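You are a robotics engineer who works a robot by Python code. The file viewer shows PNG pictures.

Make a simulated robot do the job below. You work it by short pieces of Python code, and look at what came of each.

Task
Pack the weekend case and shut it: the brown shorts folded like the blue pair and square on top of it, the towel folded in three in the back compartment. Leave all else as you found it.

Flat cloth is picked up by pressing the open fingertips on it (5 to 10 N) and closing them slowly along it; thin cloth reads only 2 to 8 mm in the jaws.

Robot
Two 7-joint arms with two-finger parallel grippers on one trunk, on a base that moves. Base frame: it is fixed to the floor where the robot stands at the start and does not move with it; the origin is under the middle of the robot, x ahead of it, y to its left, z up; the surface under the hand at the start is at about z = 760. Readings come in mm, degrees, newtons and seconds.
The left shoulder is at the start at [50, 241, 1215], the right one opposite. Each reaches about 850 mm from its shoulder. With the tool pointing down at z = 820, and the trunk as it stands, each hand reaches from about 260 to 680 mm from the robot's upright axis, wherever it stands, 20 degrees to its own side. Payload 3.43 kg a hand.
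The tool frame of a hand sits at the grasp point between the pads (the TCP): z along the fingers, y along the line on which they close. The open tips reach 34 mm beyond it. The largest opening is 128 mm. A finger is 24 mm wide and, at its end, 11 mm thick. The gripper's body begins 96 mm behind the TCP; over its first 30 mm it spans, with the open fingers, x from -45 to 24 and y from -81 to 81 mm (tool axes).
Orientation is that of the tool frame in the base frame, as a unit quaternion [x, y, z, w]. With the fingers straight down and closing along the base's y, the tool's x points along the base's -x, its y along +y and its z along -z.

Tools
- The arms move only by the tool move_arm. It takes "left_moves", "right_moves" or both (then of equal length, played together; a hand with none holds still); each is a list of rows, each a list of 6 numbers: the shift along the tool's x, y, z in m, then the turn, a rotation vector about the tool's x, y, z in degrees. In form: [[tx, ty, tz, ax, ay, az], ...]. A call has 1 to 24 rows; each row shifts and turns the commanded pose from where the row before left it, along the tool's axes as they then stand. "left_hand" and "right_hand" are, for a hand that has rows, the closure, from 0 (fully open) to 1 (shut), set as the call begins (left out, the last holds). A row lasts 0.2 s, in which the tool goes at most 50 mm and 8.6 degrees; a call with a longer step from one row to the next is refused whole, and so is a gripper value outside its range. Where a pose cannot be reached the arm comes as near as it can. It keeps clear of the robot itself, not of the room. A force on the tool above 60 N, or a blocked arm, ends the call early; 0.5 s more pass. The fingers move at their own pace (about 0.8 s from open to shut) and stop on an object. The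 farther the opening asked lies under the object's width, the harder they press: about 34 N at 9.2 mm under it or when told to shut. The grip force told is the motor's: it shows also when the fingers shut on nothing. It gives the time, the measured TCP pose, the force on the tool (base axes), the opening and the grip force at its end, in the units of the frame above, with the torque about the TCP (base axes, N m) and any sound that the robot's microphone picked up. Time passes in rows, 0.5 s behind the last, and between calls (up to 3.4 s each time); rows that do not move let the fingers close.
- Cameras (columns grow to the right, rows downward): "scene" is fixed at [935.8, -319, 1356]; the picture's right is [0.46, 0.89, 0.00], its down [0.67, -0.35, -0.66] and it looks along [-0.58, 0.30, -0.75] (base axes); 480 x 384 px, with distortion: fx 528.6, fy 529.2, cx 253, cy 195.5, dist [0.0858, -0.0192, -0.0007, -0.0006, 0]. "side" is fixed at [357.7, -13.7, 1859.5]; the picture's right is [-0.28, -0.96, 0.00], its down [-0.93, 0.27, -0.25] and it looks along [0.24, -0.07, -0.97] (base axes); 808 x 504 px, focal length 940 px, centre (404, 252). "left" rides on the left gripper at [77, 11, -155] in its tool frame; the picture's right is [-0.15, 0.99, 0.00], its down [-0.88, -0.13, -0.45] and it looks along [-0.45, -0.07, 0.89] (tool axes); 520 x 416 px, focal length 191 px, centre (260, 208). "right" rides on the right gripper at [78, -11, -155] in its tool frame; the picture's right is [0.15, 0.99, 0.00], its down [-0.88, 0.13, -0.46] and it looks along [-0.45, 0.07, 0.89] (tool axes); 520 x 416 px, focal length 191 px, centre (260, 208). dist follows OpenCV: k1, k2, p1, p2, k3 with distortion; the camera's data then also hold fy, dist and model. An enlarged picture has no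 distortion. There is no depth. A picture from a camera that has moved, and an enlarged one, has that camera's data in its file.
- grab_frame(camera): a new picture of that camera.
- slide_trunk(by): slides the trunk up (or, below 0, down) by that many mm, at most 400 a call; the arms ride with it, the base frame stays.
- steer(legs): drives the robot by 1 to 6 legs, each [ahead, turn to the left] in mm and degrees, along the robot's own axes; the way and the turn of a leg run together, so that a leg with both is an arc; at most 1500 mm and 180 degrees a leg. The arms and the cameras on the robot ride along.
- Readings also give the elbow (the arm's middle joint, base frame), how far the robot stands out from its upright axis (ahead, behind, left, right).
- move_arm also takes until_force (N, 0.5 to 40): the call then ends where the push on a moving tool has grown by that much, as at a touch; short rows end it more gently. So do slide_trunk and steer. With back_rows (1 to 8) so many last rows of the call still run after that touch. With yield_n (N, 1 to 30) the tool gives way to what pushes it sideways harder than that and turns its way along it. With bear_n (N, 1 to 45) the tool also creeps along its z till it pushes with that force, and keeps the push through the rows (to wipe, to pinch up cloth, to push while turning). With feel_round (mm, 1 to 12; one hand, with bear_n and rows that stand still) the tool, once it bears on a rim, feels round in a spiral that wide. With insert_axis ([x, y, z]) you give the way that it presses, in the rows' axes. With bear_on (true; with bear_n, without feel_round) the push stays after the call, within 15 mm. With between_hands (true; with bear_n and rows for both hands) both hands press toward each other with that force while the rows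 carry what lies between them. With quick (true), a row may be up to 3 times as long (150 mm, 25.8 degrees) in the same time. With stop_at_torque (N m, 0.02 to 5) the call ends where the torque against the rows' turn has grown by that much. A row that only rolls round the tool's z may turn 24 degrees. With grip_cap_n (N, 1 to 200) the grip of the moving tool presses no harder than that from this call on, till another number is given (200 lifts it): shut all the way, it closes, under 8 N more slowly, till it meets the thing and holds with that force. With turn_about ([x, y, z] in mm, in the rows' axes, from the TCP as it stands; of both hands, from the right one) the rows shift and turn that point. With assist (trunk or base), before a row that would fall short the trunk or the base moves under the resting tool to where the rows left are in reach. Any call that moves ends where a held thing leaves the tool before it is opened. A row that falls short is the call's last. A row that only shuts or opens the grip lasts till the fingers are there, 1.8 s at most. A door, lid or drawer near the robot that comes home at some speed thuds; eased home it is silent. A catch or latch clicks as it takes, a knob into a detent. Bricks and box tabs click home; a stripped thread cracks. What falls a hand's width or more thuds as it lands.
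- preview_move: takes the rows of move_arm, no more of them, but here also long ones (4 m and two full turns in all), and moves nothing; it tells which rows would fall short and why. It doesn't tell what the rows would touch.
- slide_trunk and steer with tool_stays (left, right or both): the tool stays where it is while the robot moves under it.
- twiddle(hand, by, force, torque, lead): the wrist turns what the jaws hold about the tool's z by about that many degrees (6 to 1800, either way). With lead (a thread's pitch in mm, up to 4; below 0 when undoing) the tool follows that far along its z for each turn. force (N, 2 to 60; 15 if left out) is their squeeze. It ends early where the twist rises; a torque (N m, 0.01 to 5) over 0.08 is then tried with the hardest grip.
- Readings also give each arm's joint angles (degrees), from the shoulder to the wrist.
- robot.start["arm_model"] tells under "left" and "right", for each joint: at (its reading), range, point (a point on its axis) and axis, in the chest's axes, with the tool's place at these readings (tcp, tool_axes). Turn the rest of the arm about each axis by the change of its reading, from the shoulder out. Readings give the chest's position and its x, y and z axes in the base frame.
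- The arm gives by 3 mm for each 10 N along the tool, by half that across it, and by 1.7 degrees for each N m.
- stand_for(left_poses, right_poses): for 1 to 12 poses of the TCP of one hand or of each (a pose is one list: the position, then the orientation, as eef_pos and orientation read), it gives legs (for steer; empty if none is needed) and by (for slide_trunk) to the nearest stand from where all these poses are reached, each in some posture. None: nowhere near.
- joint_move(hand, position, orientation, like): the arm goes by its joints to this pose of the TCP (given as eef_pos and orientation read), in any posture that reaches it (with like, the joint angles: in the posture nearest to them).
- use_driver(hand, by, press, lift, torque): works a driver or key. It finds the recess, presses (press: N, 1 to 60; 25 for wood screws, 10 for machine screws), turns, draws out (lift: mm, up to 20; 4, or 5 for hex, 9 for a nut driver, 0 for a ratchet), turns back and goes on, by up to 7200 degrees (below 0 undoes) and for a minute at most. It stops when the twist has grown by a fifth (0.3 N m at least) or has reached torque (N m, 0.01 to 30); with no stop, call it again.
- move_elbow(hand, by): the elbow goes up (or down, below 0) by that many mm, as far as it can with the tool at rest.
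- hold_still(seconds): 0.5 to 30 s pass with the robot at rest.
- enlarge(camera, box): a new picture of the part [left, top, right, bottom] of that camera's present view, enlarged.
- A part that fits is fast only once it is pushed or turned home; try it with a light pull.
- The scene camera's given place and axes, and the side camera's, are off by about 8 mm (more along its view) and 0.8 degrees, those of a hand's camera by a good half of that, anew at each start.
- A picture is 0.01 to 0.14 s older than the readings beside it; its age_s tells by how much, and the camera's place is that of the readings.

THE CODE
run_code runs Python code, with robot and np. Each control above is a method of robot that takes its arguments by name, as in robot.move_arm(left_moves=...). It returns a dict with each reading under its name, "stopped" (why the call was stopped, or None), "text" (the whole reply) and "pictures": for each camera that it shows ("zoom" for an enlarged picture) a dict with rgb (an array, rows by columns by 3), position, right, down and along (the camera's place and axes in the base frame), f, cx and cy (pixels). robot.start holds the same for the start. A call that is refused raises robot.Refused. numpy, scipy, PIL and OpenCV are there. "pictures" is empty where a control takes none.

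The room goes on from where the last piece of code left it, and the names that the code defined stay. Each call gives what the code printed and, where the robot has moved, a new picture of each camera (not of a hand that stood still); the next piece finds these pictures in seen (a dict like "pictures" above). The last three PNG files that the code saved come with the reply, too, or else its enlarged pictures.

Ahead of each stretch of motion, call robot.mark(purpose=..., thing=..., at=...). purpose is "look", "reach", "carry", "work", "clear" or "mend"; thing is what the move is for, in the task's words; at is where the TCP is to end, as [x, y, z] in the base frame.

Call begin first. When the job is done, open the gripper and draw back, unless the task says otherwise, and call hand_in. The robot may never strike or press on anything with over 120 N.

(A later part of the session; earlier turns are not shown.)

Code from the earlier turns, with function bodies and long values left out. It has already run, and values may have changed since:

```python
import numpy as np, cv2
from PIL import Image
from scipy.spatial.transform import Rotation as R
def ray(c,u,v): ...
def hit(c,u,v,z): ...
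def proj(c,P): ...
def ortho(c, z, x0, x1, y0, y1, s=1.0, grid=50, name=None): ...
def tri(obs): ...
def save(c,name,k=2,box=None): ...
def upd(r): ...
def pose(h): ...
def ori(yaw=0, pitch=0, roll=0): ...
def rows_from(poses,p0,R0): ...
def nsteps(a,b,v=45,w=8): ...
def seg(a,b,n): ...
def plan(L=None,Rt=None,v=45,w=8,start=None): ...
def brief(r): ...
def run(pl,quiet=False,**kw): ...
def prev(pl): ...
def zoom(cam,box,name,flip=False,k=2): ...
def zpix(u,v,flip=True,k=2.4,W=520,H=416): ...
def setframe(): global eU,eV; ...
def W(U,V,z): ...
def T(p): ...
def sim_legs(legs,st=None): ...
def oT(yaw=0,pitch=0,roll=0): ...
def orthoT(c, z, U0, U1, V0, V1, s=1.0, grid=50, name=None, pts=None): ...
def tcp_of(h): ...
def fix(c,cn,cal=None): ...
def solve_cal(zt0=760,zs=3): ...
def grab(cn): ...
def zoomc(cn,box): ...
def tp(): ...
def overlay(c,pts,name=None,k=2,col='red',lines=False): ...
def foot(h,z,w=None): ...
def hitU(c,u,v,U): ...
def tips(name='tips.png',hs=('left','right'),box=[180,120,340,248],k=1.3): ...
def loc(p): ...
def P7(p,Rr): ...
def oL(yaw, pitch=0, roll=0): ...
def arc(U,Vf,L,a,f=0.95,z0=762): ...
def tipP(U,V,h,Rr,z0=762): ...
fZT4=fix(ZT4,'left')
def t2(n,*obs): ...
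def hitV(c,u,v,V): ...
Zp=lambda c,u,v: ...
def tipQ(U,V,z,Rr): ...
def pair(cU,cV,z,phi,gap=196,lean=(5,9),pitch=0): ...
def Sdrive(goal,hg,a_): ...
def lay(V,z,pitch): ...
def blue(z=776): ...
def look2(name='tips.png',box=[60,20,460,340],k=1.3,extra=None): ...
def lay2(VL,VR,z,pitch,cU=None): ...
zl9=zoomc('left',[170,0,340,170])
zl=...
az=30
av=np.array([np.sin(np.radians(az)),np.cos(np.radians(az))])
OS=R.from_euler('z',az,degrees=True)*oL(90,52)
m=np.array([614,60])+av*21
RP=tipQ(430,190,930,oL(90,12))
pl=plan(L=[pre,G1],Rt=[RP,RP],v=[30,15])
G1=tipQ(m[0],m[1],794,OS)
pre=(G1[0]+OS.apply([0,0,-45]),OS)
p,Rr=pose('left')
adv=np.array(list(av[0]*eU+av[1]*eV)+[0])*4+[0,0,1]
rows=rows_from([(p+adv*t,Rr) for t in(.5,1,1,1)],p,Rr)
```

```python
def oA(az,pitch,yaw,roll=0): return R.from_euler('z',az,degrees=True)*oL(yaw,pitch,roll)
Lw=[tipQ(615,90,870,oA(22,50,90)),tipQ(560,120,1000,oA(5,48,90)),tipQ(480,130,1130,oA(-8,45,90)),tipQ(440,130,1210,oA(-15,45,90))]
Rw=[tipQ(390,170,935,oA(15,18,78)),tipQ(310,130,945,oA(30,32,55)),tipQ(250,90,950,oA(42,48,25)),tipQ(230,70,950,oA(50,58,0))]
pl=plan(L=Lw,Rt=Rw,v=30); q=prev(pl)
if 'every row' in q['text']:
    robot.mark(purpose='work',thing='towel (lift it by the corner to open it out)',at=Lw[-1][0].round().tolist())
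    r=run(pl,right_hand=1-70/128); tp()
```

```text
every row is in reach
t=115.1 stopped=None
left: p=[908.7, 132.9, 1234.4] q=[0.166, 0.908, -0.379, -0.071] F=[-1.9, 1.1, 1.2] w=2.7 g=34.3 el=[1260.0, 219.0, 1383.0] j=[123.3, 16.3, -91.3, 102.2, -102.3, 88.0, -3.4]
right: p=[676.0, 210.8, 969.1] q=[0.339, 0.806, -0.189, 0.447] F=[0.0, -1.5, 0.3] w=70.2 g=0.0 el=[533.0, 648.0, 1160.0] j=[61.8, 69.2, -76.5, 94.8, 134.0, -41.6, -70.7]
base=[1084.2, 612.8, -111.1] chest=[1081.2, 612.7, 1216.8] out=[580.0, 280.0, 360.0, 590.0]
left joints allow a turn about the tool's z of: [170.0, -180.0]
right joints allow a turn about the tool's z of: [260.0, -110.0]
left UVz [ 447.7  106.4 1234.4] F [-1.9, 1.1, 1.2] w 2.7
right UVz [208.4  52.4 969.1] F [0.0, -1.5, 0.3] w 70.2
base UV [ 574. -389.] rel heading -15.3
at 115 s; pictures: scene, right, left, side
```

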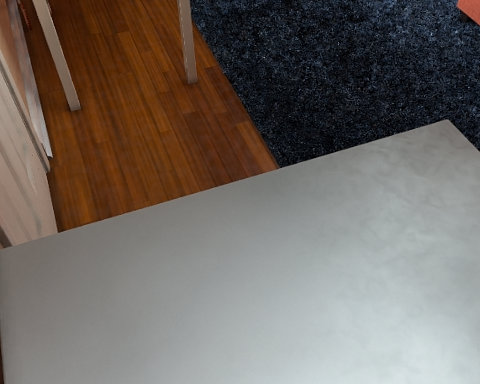

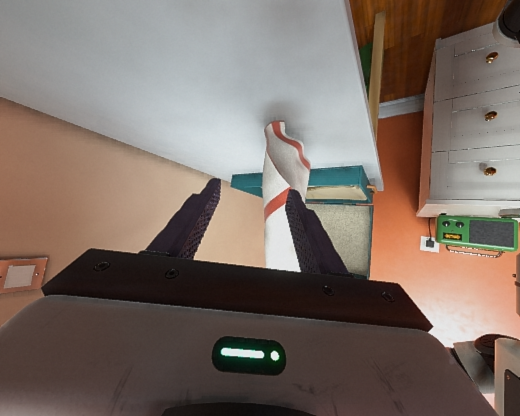

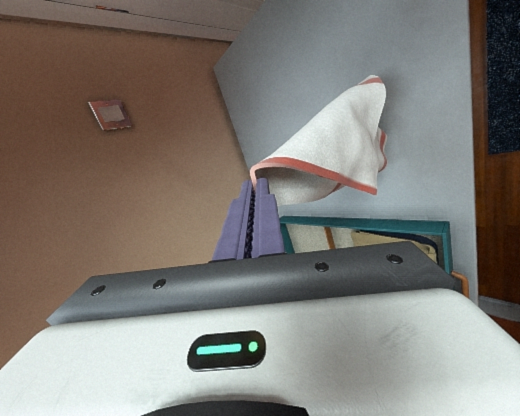

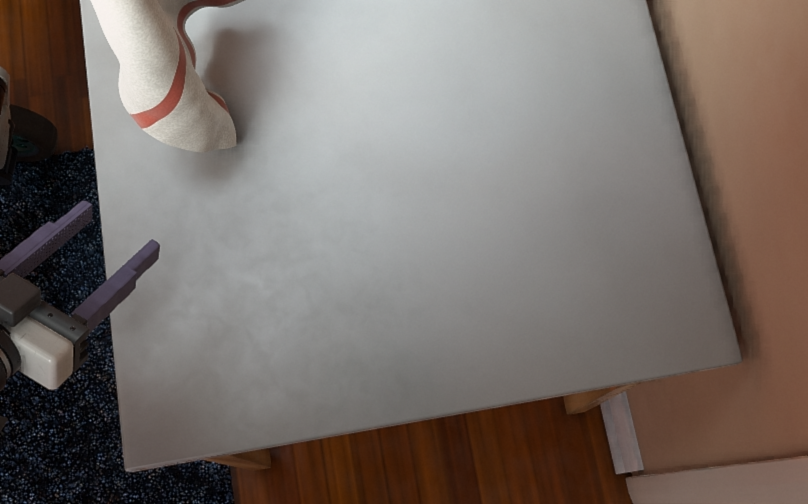

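```python
zl=zoomc('left',[235,55,415,225]); save(zl,'za.png',2.2)
zr=zoomc('right',[200,105,380,285]); save(zr,'zb.png',2.2)
zs=zoomc('side',[60,0,320,180]); save(zs,'zc.png',1.3)
```

```text
at 120 s; pictures: za.png, zb.png, zc.png
```

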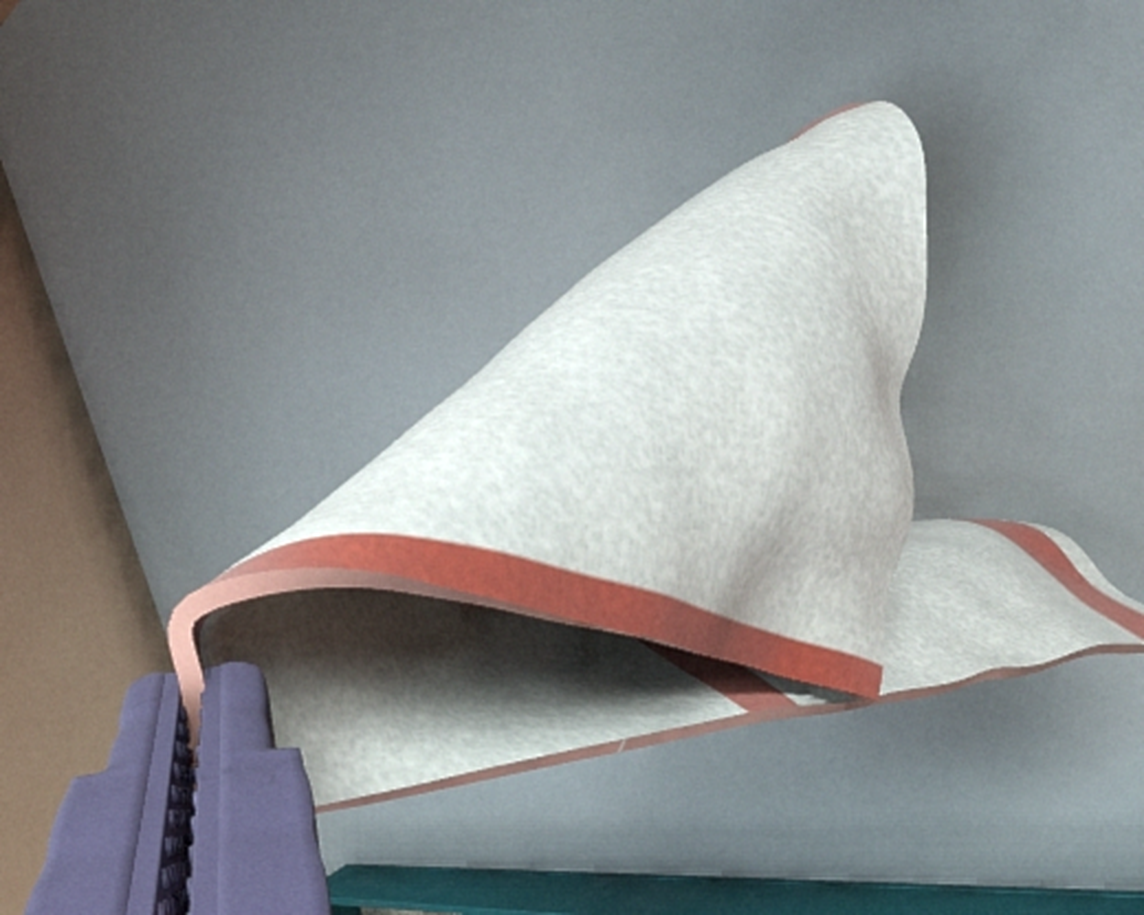

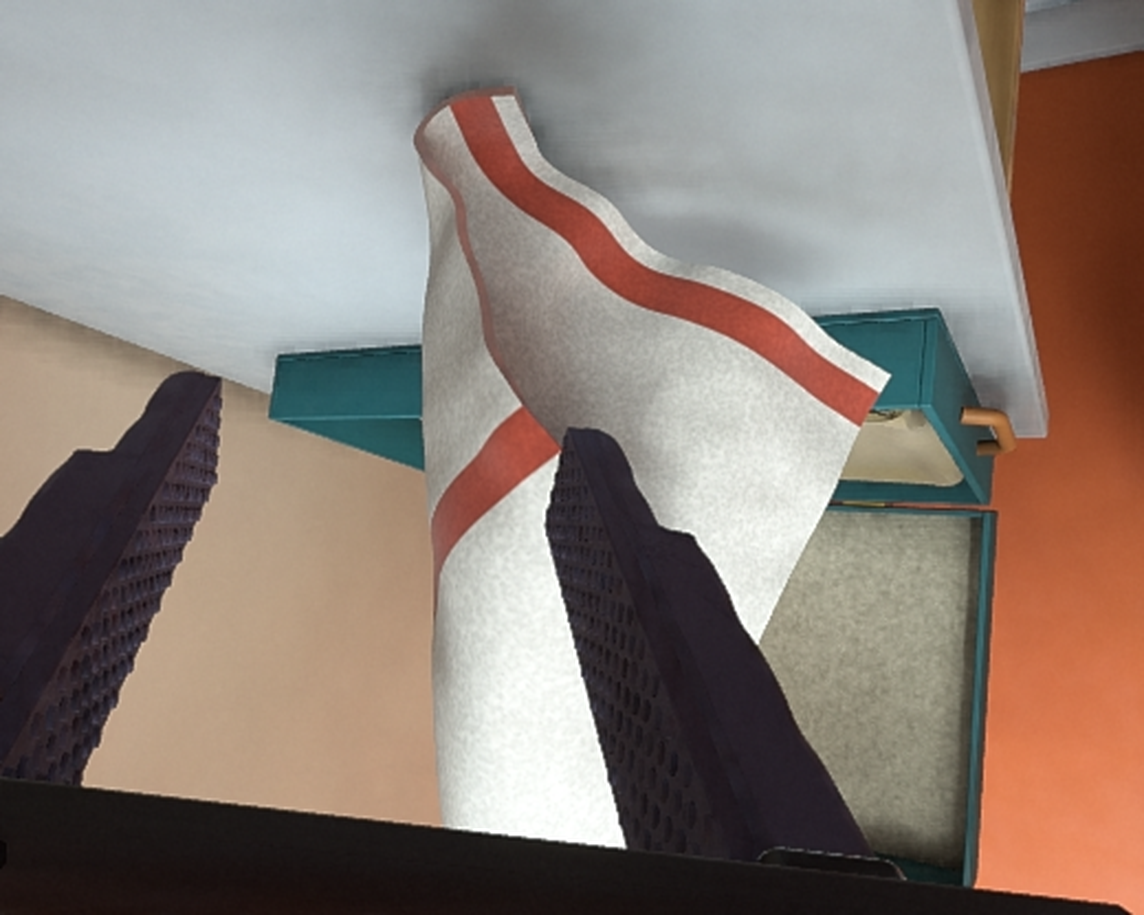

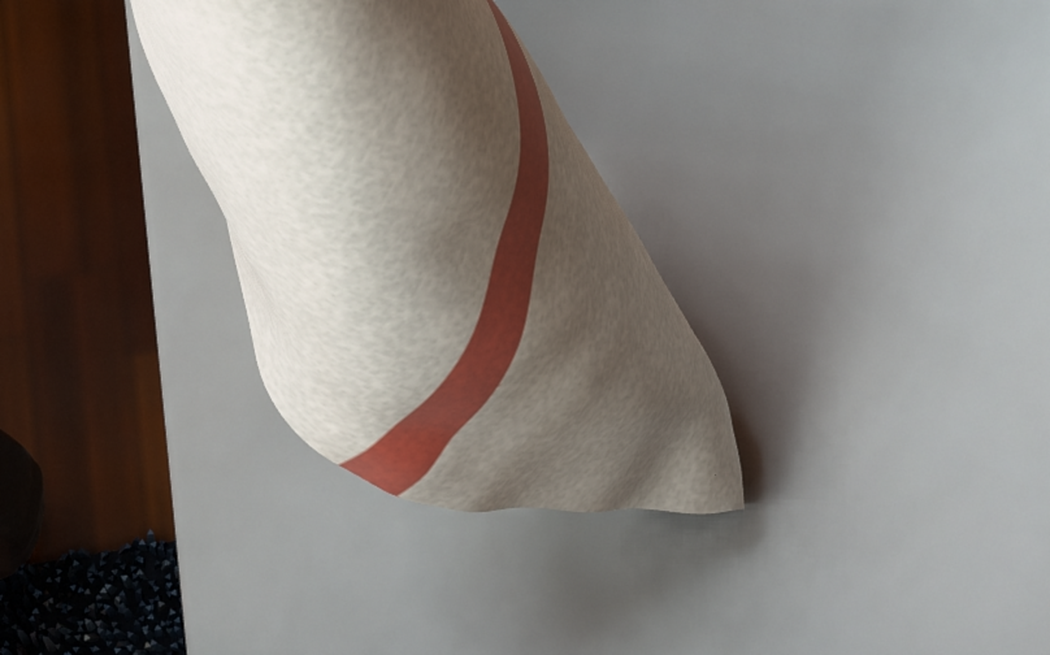

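```python
zl2=zoomc('left',[235,55,455,231]); save(zl2,'za.png',2.2)
Rc=grab('right'); Lc=grab('left')
p,Rr=pose('left'); tipL=p+Rr.apply([0,0,34]); print(T(tipL), T(Lc['position']), T(Rc['position']))
d=ray(zl,878/2.2,697/2.2)
pts=[zl['position']+d*t for t in np.arange(300,460,20)]
for q in pts: print(T(q).round(),round(np.linalg.norm(q-tipL)),proj(Rc,q).round())
t2('far corner',(zr,890/2.2,376/2.2),(Lc,420,192))
zr2=zoomc('right',[220,130,400,290]); overlay(zr2,[[q] for q in pts],'zb.png',2.2);
```

```text
[ 441.41488564  129.74009773 1210.50328349] [ 409.72106614  -28.49699975 1333.94256041] [ 70.78275095 -54.70062419 985.29737325]
[ 497.   64. 1062.] 171 [324. 271.]
[ 503.   70. 1044.] 187 [322. 262.]
[ 509.   77. 1026.] 203 [321. 253.]
[ 514.   83. 1008.] 220 [320. 244.]
[520.  89. 990.] 238 [319. 236.]
[526.  95. 972.] 256 [318. 228.]
[532. 101. 954.] 274 [317. 220.]
[538. 107. 936.] 292 [316. 213.]
far corner [596.  57. 835.] [14.8 14.8]
at 120 s; pictures: za.png, zb.png
```

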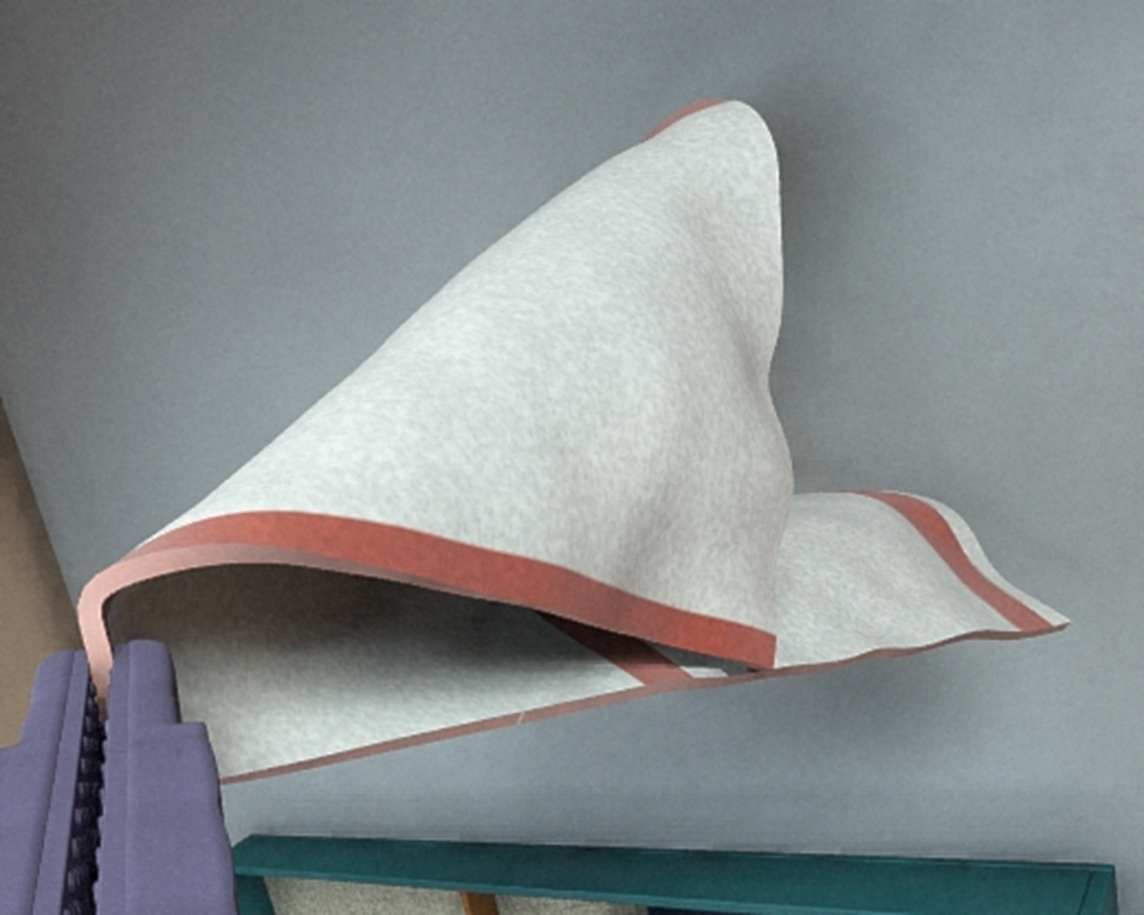

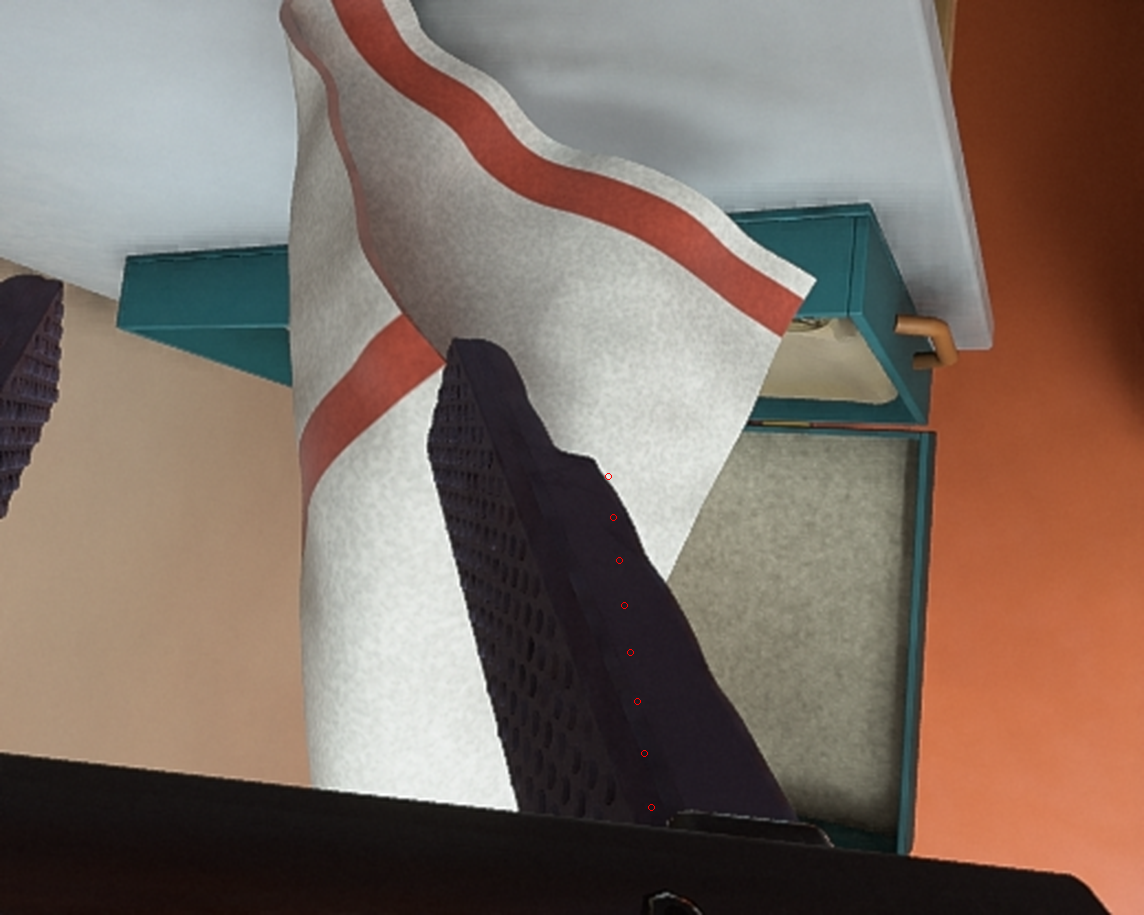

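```python
Lw=[tipQ(440,160,1245,oA(0,45,120)),tipQ(440,200,1250,oA(18,45,165))]
Rw=[tipQ(240,55,975,oA(45,66,0)),tipQ(255,35,1010,oA(38,76,0))]
pl=plan(L=Lw,Rt=Rw,v=20,w=4); q=prev(pl)
if 'every row' in q['text']:
    r=run(pl); tp()
```

```text
every row is in reach
t=125.8 stopped=None
left: p=[886.4, 63.9, 1273.8] q=[-0.638, 0.671, -0.324, -0.197] F=[-1.0, 0.3, 2.2] w=2.7 g=33.7 el=[1143.0, 258.0, 1378.0] j=[122.4, -6.5, -94.3, 57.8, -103.8, 103.8, 74.2]
right: p=[706.3, 251.4, 1017.9] q=[0.381, 0.691, -0.297, 0.538] F=[-0.2, -2.9, 0.1] w=70.2 g=0.0 el=[541.0, 729.0, 1164.0] j=[21.6, 81.2, -44.2, 116.2, 165.0, -19.1, -98.0]
base=[1084.2, 612.9, -111.1] chest=[1080.9, 612.9, 1215.6] out=[620.0, 280.0, 300.0, 610.0]
left joints allow a turn about the tool's z of: [240.0, -100.0]
right joints allow a turn about the tool's z of: [270.0, -120.0]
left UVz [ 432.5  177.3 1273.8] F [-1.0, 0.3, 2.2] w 2.7
right UVz [ 234.4    9.  1017.9] F [-0.2, -2.9, 0.1] w 70.2
base UV [ 574. -389.] rel heading -15.3
at 126 s; pictures: scene, right, left, side
```

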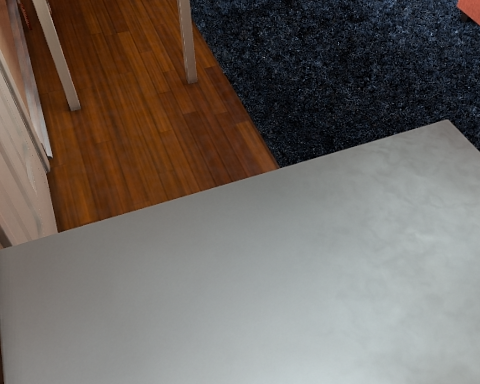

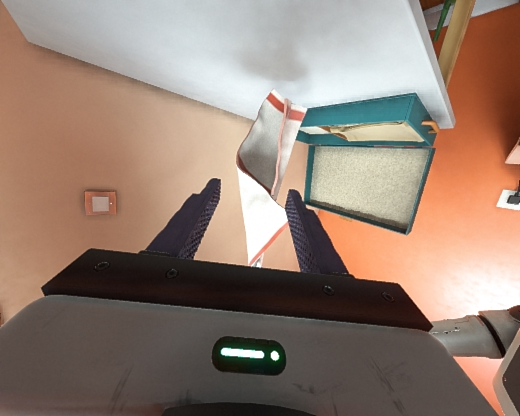

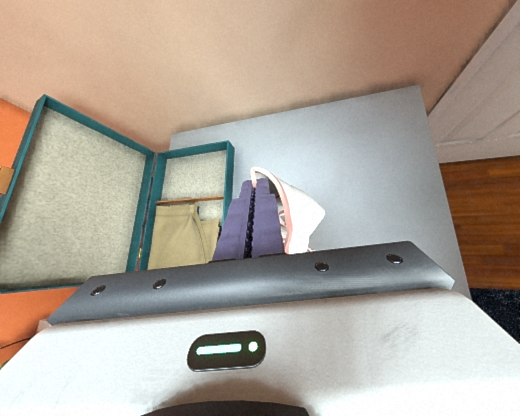

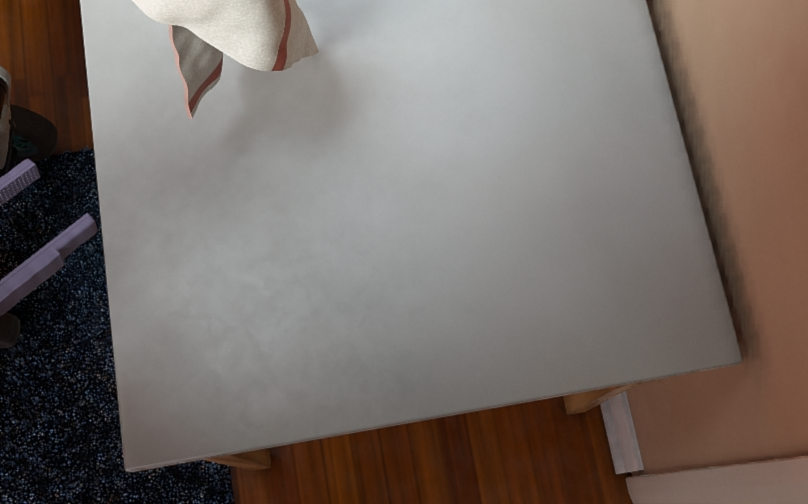

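```python
zr=zoomc('right',[170,80,400,275]); save(zr,'za.png',2.2)
zs=zoomc('side',[90,0,350,140]); save(zs,'zb.png',1.3)
zl=zoomc('left',[230,150,360,265]); save(zl,'zc.png',2)
```

```text
at 131 s; pictures: za.png, zb.png, zc.png
```

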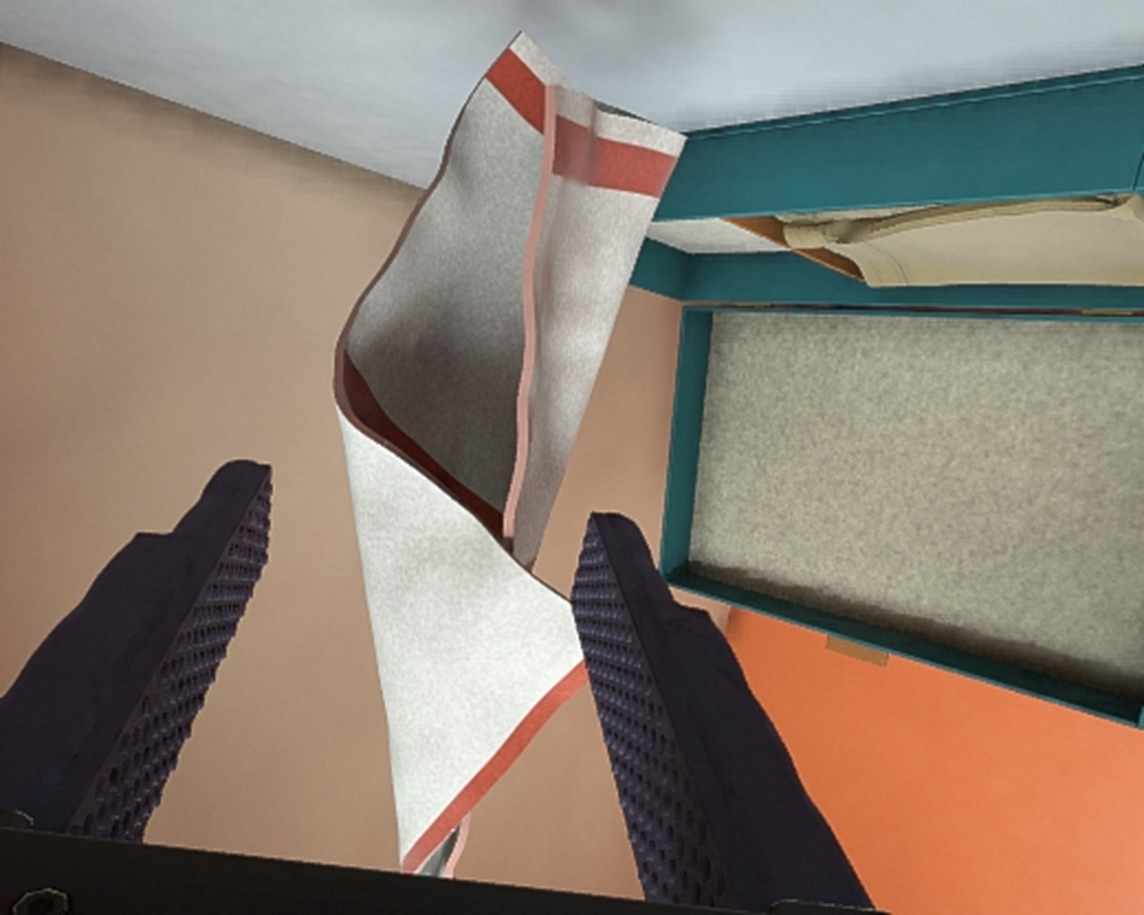

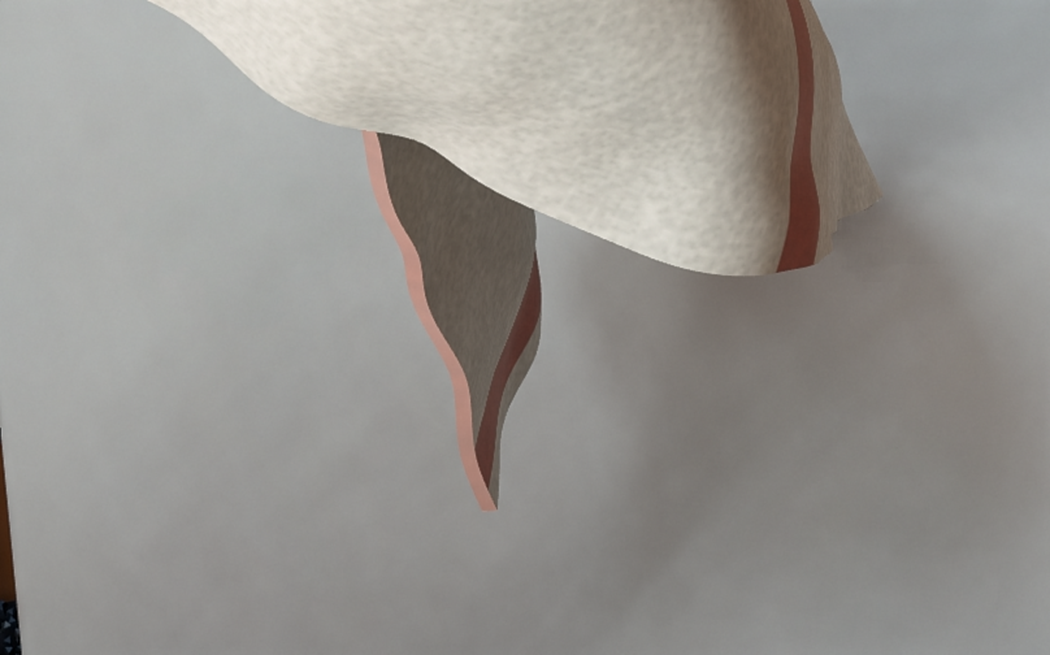

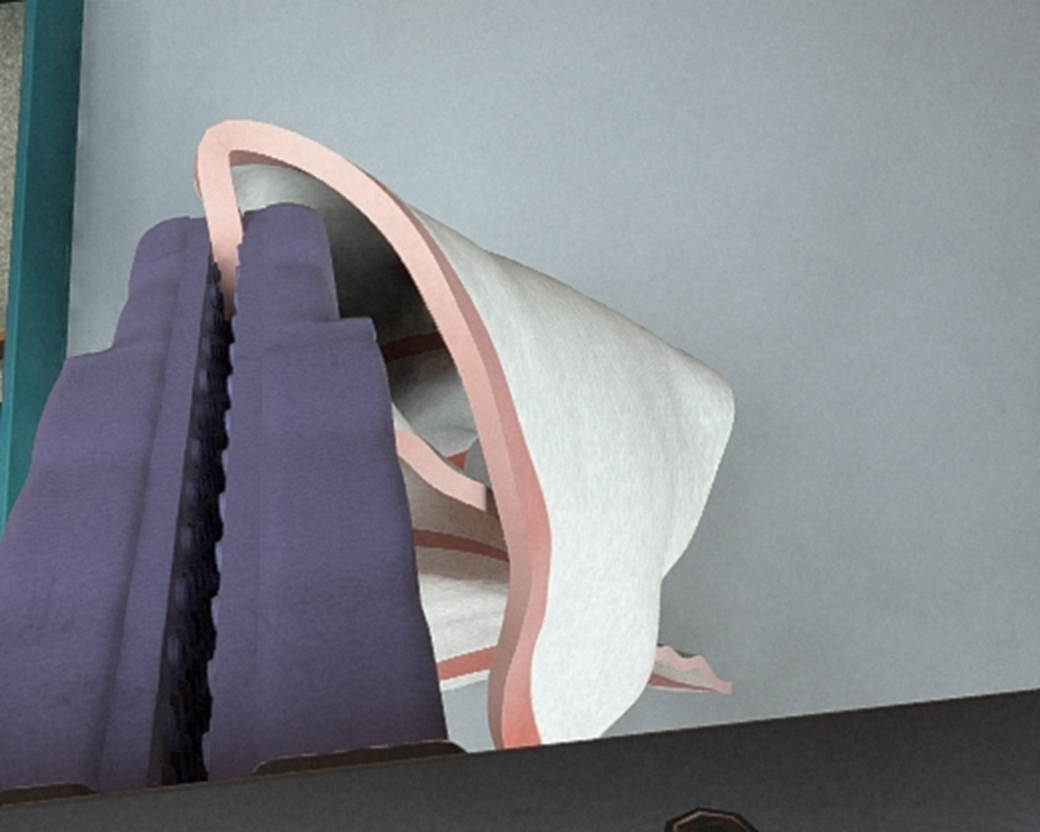

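```python
def match(c1,pts1,c2,curve2):
    cv=np.array(curve2,float); dense=np.concatenate([np.linspace(cv[i],cv[i+1],25) for i in range(len(cv)-1)]); out=[]
    for u,v in pts1:
        best=min(((tri([(c1,u,v),(c2,a,b)])) for a,b in dense),key=lambda x:x[1][0]); out.append(best[0]); print(T(best[0]).round(),round(best[1][0],1))
    return np.array(out)
print('edge4'); E4=match(zr,np.array([(345,415),(400,452),(450,490),(490,530),(530,572),(570,600)])/2.2,zs,np.array([(90,-35),(148,0),(200,38),(260,92),(310,118),(365,130),(420,138),(470,175),(535,210),(610,240),(700,272),(780,272)])/1.3)
print('edge1'); E1=match(zr,np.array([(586,682),(530,745),(470,812),(415,870)])/2.2,zl,np.array([(530,900),(510,820),(500,745),(497,690),(520,580),(510,490),(475,370),(410,235),(340,165)])/2)
d=ray(zr,612/2.2,640/2.2); print([T(zr['position']+d*t).round().tolist() for t in (330,350,370,390)],T(zr['position']))
```

```text
edge4
[362. 234. 995.] 0.2
[ 374.  205. 1007.] 0.1
[ 388.  183. 1020.] 0.1
[ 394.  159. 1033.] 0.0
[ 404.  141. 1047.] 0.0
[ 417.  127. 1057.] 0.1
edge1
[ 422.  114. 1090.] 0.1
[ 421.  138. 1129.] 0.1
[ 412.  161. 1172.] 0.2
[ 411.  192. 1220.] 0.1
[[380.0, 73.0, 1056.0], [396.0, 85.0, 1060.0], [411.0, 96.0, 1065.0], [427.0, 108.0, 1069.0]] [ 124.43898993 -121.54309874  980.39826515]
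at 131 s; pictures: none, as the robot has not moved
```

```python
OG=oA(-16,72,0)
G2=tipQ(418,128,1076,OG); pre=(G2[0]+OG.apply([0,0,-75]),OG)
mid=tipQ(360,20,1070,oA(10,74,0))
pl=plan(Rt=[mid,pre],v=35,w=7); q=prev(plan(Rt=[mid,pre,G2]))
if 'every row' in q['text']:
    robot.mark(purpose='reach',thing='towel (second corner of the short edge)',at=G2[0].round().tolist())
    r=run(pl,right_hand=1-56/128); tp()
    zr=zoomc('right',[170,120,350,275]); overlay(zr,[[W(425,105,1070)],[W(418,128,1076)]],'za.png',2.2)
```

```text
right hand would fall short: row 3, 4, 5, 6, 7, 8 (row 3: joint 4, 5 at its end (1 is at the shoulder); short by 15.0 mm and 3.0 degrees; another posture of the arm reaches the last pose; with assist the robot looks for a place from which the rows are in reach)
at 131 s; pictures: scene, side
```

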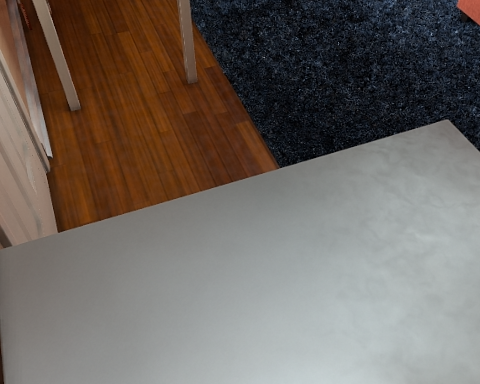

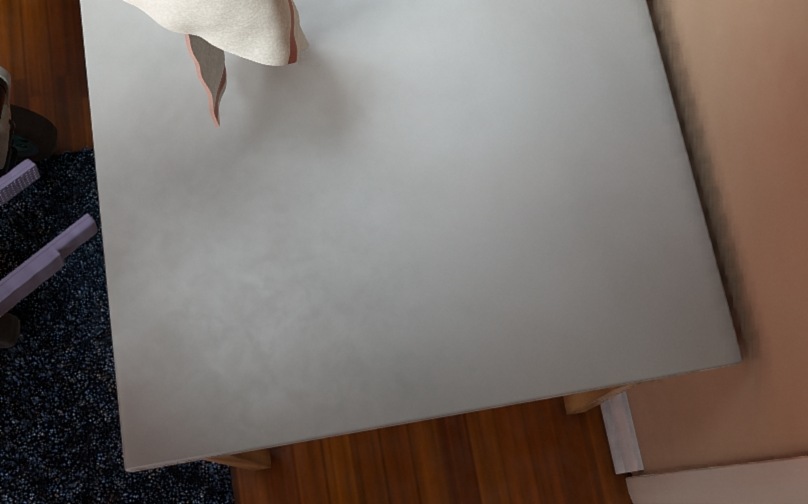

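```python
cands={}
for nm,mids in dict(a=[tipQ(290,30,990,oA(25,50,0)),tipQ(390,40,1050,oA(-5,52,0))],
                    b=[tipQ(290,40,980,oA(25,40,0)),tipQ(390,40,1040,oA(-5,45,0))],
                    c=[tipQ(300,50,1010,oA(20,58,0)),tipQ(400,55,1070,oA(-8,60,0))]).items():
    for pit in (72,62):
        OG=oA(-16,pit,0); G2=tipQ(418,128,1076,OG); pre=(G2[0]+OG.apply([0,0,-70]),OG)
        print(nm,pit,end=' '); prev(plan(Rt=mids+[pre,G2])); cands[nm,pit]=mids
```

```text
a 72 every row is in reach
a 62 every row is in reach
b 72 every row is in reach
b 62 every row is in reach
c 72 every row is in reach
c 62 every row is in reach
at 131 s; pictures: scene, side
```

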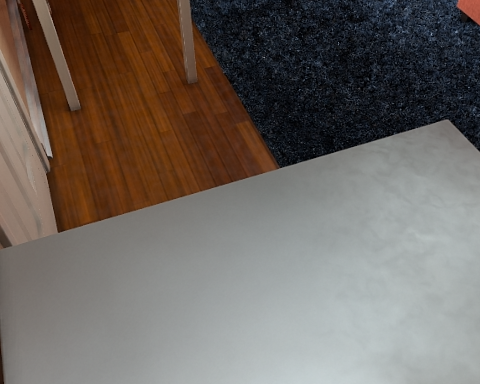

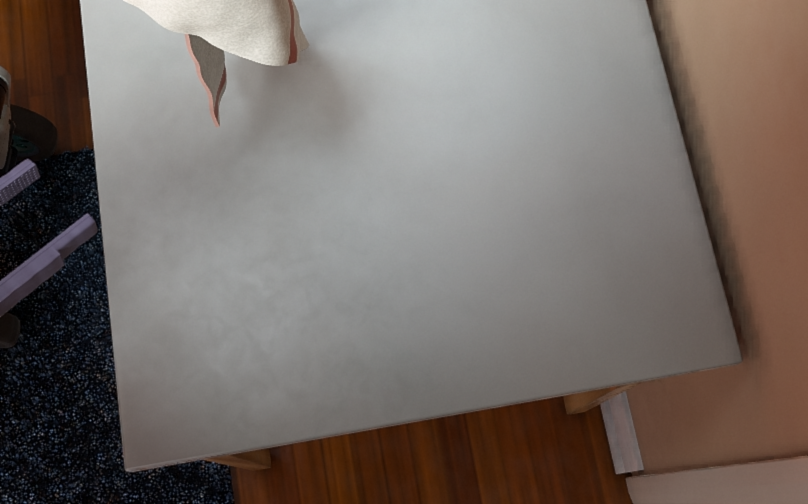

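```python
OG=oA(-16,68,0); G2=tipQ(418,128,1076,OG); pre=(G2[0]+OG.apply([0,0,-70]),OG)
pl=plan(Rt=cands['c',72]+[pre],v=35,w=7); q=prev(pl)
if 'every row' in q['text']:
    robot.mark(purpose='reach',thing='towel (second corner of the short edge)',at=G2[0].round().tolist())
    r=run(pl,right_hand=1-56/128); tp()
    zr2=zoomc('right',[170,120,350,275]); overlay(zr2,[[W(425,105,1070)],[W(418,128,1076)]],'za.png',2.2)
```

```text
every row is in reach
t=136.4 stopped=None
left: p=[886.6, 63.7, 1273.6] q=[-0.637, 0.671, -0.324, -0.197] F=[-2.5, 0.8, 1.7] w=2.7 g=33.6 el=[1144.0, 258.0, 1378.0] j=[122.4, -6.5, -94.3, 57.8, -103.8, 103.8, 74.0]
right: p=[912.1, 203.7, 1113.5] q=[0.688, 0.464, -0.462, 0.313] F=[1.5, -1.6, 1.3] w=56.2 g=0.0 el=[861.0, 496.0, 948.0] j=[25.1, -11.5, -54.4, 130.5, -41.9, -105.2, 29.8]
base=[1084.2, 612.9, -111.1] chest=[1080.9, 612.9, 1215.2] out=[620.0, 280.0, 300.0, 300.0]
right joints allow a turn about the tool's z of: [0.0, -210.0]
left UVz [ 432.8  177.5 1273.6] F [-2.5, 0.8, 1.7] w 2.7
right UVz [ 444.    35.6 1113.5] F [1.5, -1.6, 1.3] w 56.2
base UV [ 574. -389.] rel heading -15.3
at 137 s; pictures: scene, right, side, za.png
```

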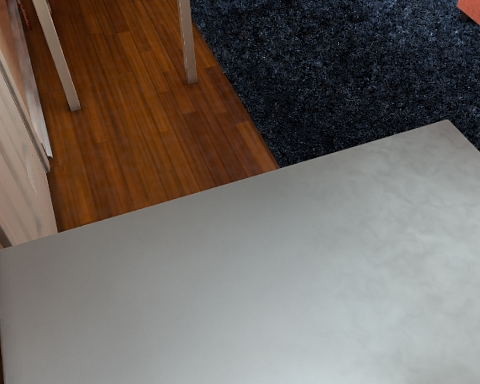

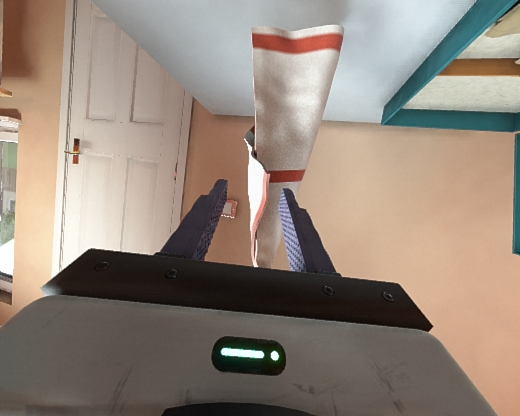

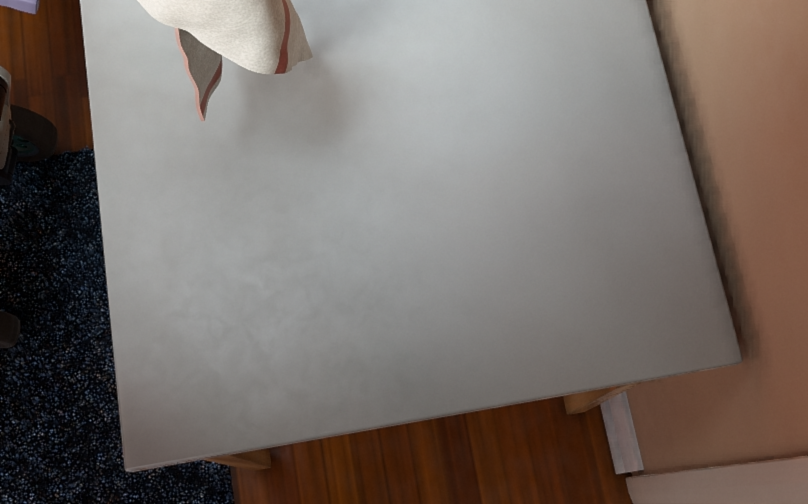

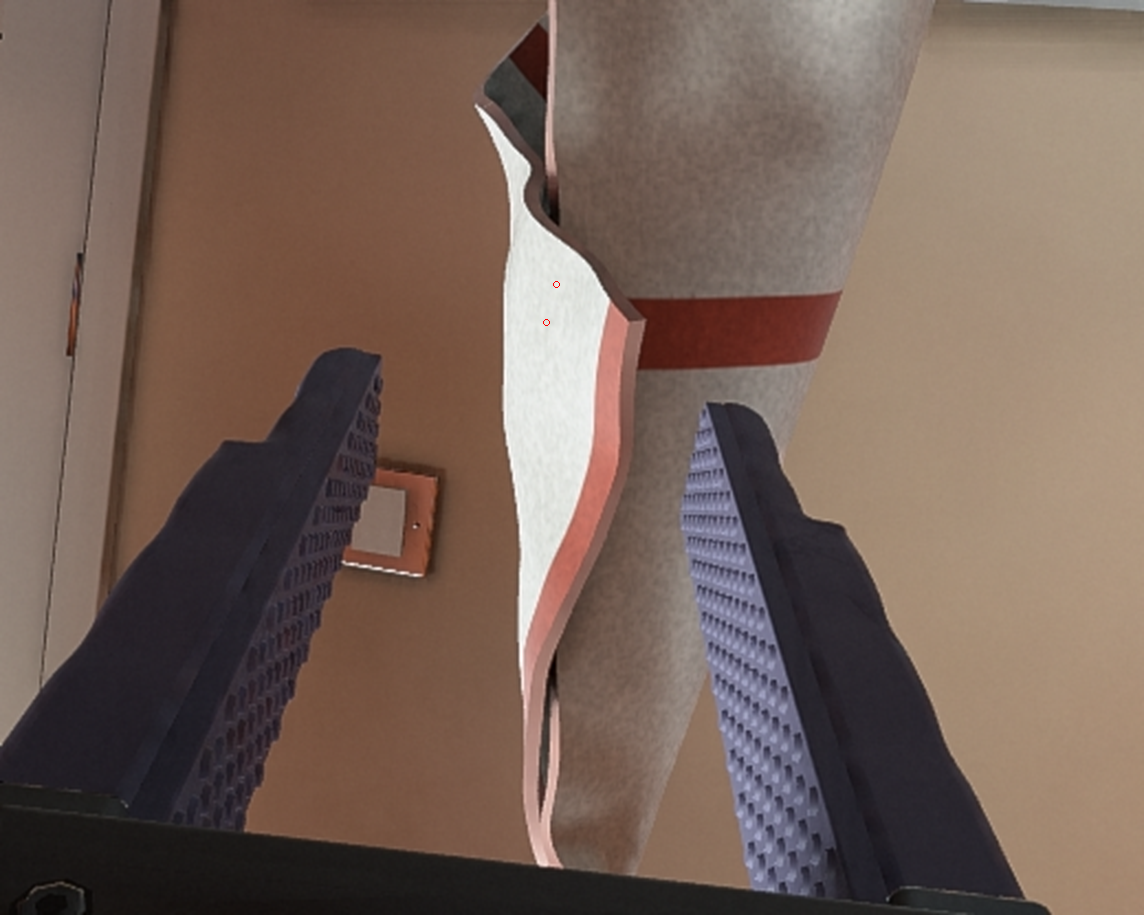

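```python
def redcorner(c):
    im=c['rgb'].astype(int); m=(im[...,0]-im[...,1]>45)&(im[...,0]>150)&(im[...,2]>70)
    m[:, :200]=0; m[:,340:]=0; m[300:]=0; m[:100]=0
    ys,xs=np.nonzero(m); i=np.argsort(ys)[:15]; return xs[i].mean(),ys[i].mean()
ims=[]
for i in range(8):
    z=robot.enlarge(camera='right',box=[170,120,350,275]); c=fix(z['pictures']['zoom'],'right'); print(z.get('t'),np.round(redcorner(c),1)); ims.append(c['rgb'][60:300,180:360])
Image.fromarray(np.hstack(ims)).save('seq.png')
```

```text
None [265.5 139.5]
None [265.5 139.2]
None [265.5 138.7]
None [265.5 139.2]
None [265.5 139.2]
None [265.5 138.7]
None [265.5 139.2]
None [265.5 139. ]
at 137 s; pictures: seq.png
```

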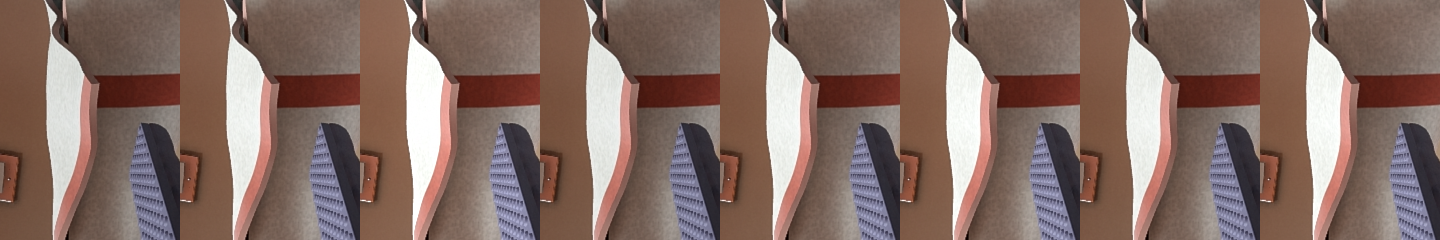

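```python
zr2=zoomc('right',[170,120,350,275]); save(zr2,'za.png',2.2)
zs2=zoomc('side',[90,0,350,140]); save(zs2,'zb.png',1.3)
zl2=zoomc('left',[230,150,360,265]); save(zl2,'zc.png',2)
```

```text
at 137 s; pictures: za.png, zb.png, zc.png
```

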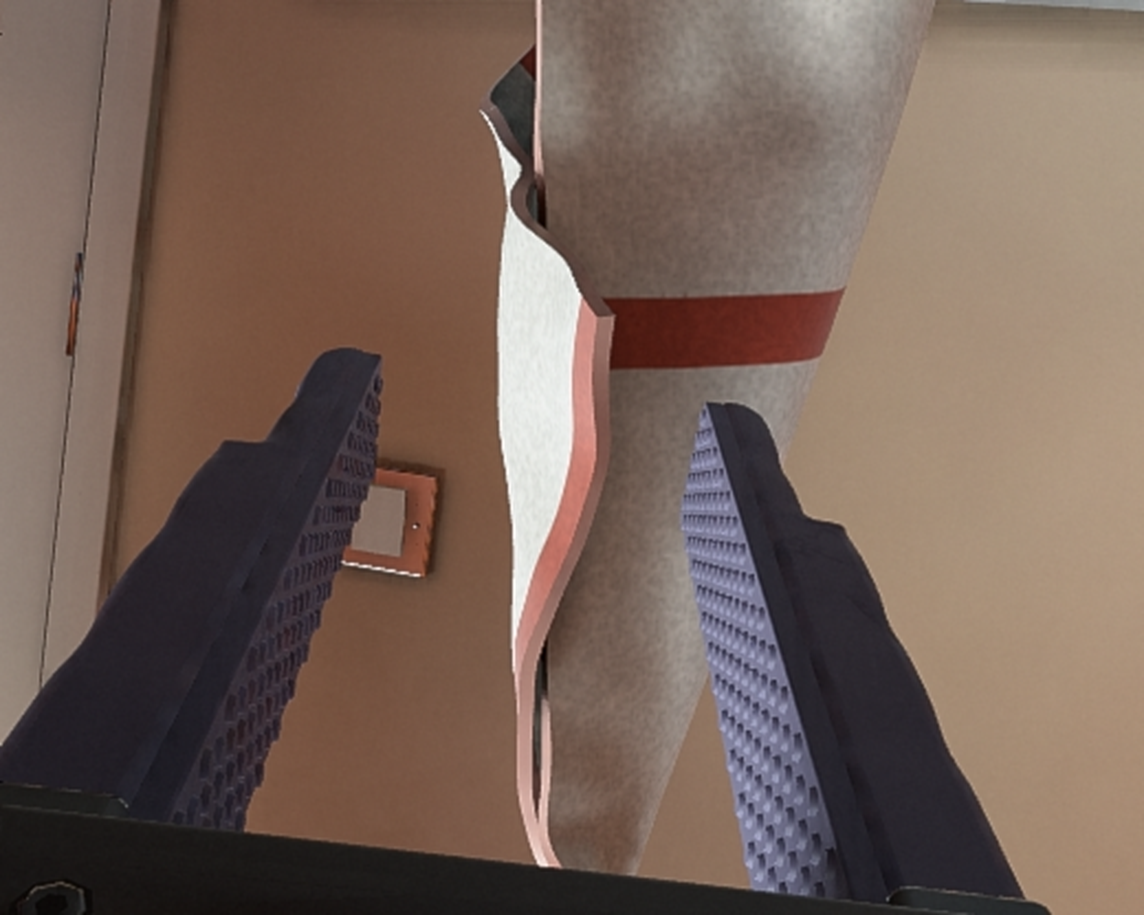

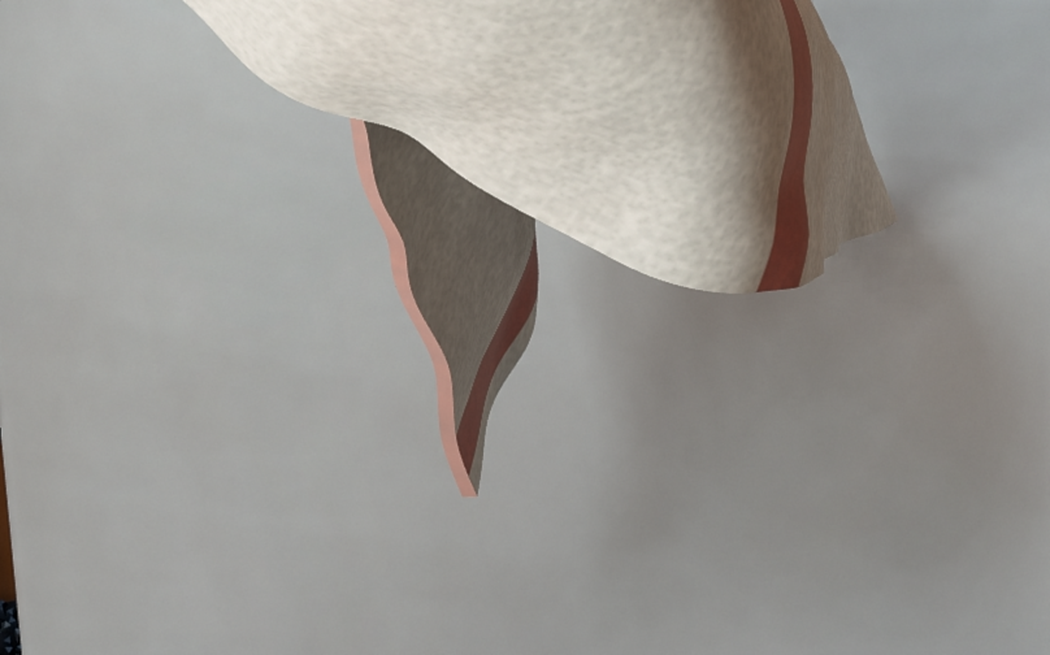

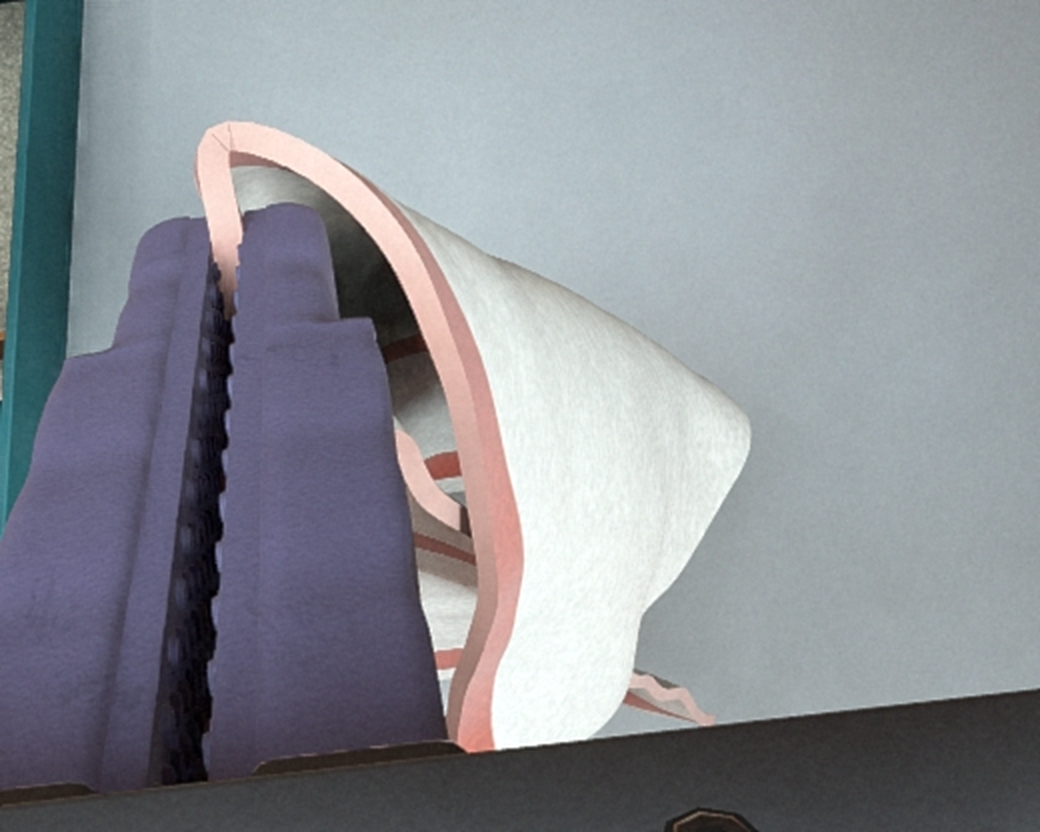

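```python
print('edge4'); E4=match(zr2,np.array([(512,205),(530,228),(555,250),(572,275)])/2.2,zs2,np.array([(130,-50),(183,0),(230,55),(280,92),(330,113),(400,130),(470,180),(535,218)])/1.3)
print('edge1'); E1=match(zr2,np.array([(598,400),(598,460),(585,510),(565,560),(535,630),(520,700)])/2.2,zl2,np.array([(470,900),(462,800),(458,740),(465,690),(495,590),(492,500),(460,370),(410,250),(340,170)])/2)
d=ray(zr2,604/2.2,317/2.2); print([T(zr2['position']+d*t).round().tolist() for t in (230,240,250,260,270)])
d0=ray(zr,612/2.2,640/2.2); print('with earlier view',T(tri([(zr2,604/2.2,317/2.2),(zr,612/2.2,640/2.2)])[0]).round())
```

```text
edge4
[ 400.  148. 1046.] 0.0
[ 408.  140. 1053.] 0.1
[ 416.  134. 1058.] 0.0
[ 423.  128. 1065.] 0.1
edge1
[ 434.  122. 1093.] 0.0
[ 431.  152. 1107.] 0.0
[ 422.  190. 1123.] 0.0
[ 429.  136. 1132.] 0.0
[ 426.  127. 1149.] 0.0
[ 418.  156. 1174.] 0.0
[[440.0, 91.0, 1077.0], [438.0, 101.0, 1076.0], [435.0, 111.0, 1075.0], [433.0, 120.0, 1074.0], [431.0, 130.0, 1073.0]]
with earlier view [ 435.  115. 1073.]
at 137 s; pictures: none, as the robot has not moved
```

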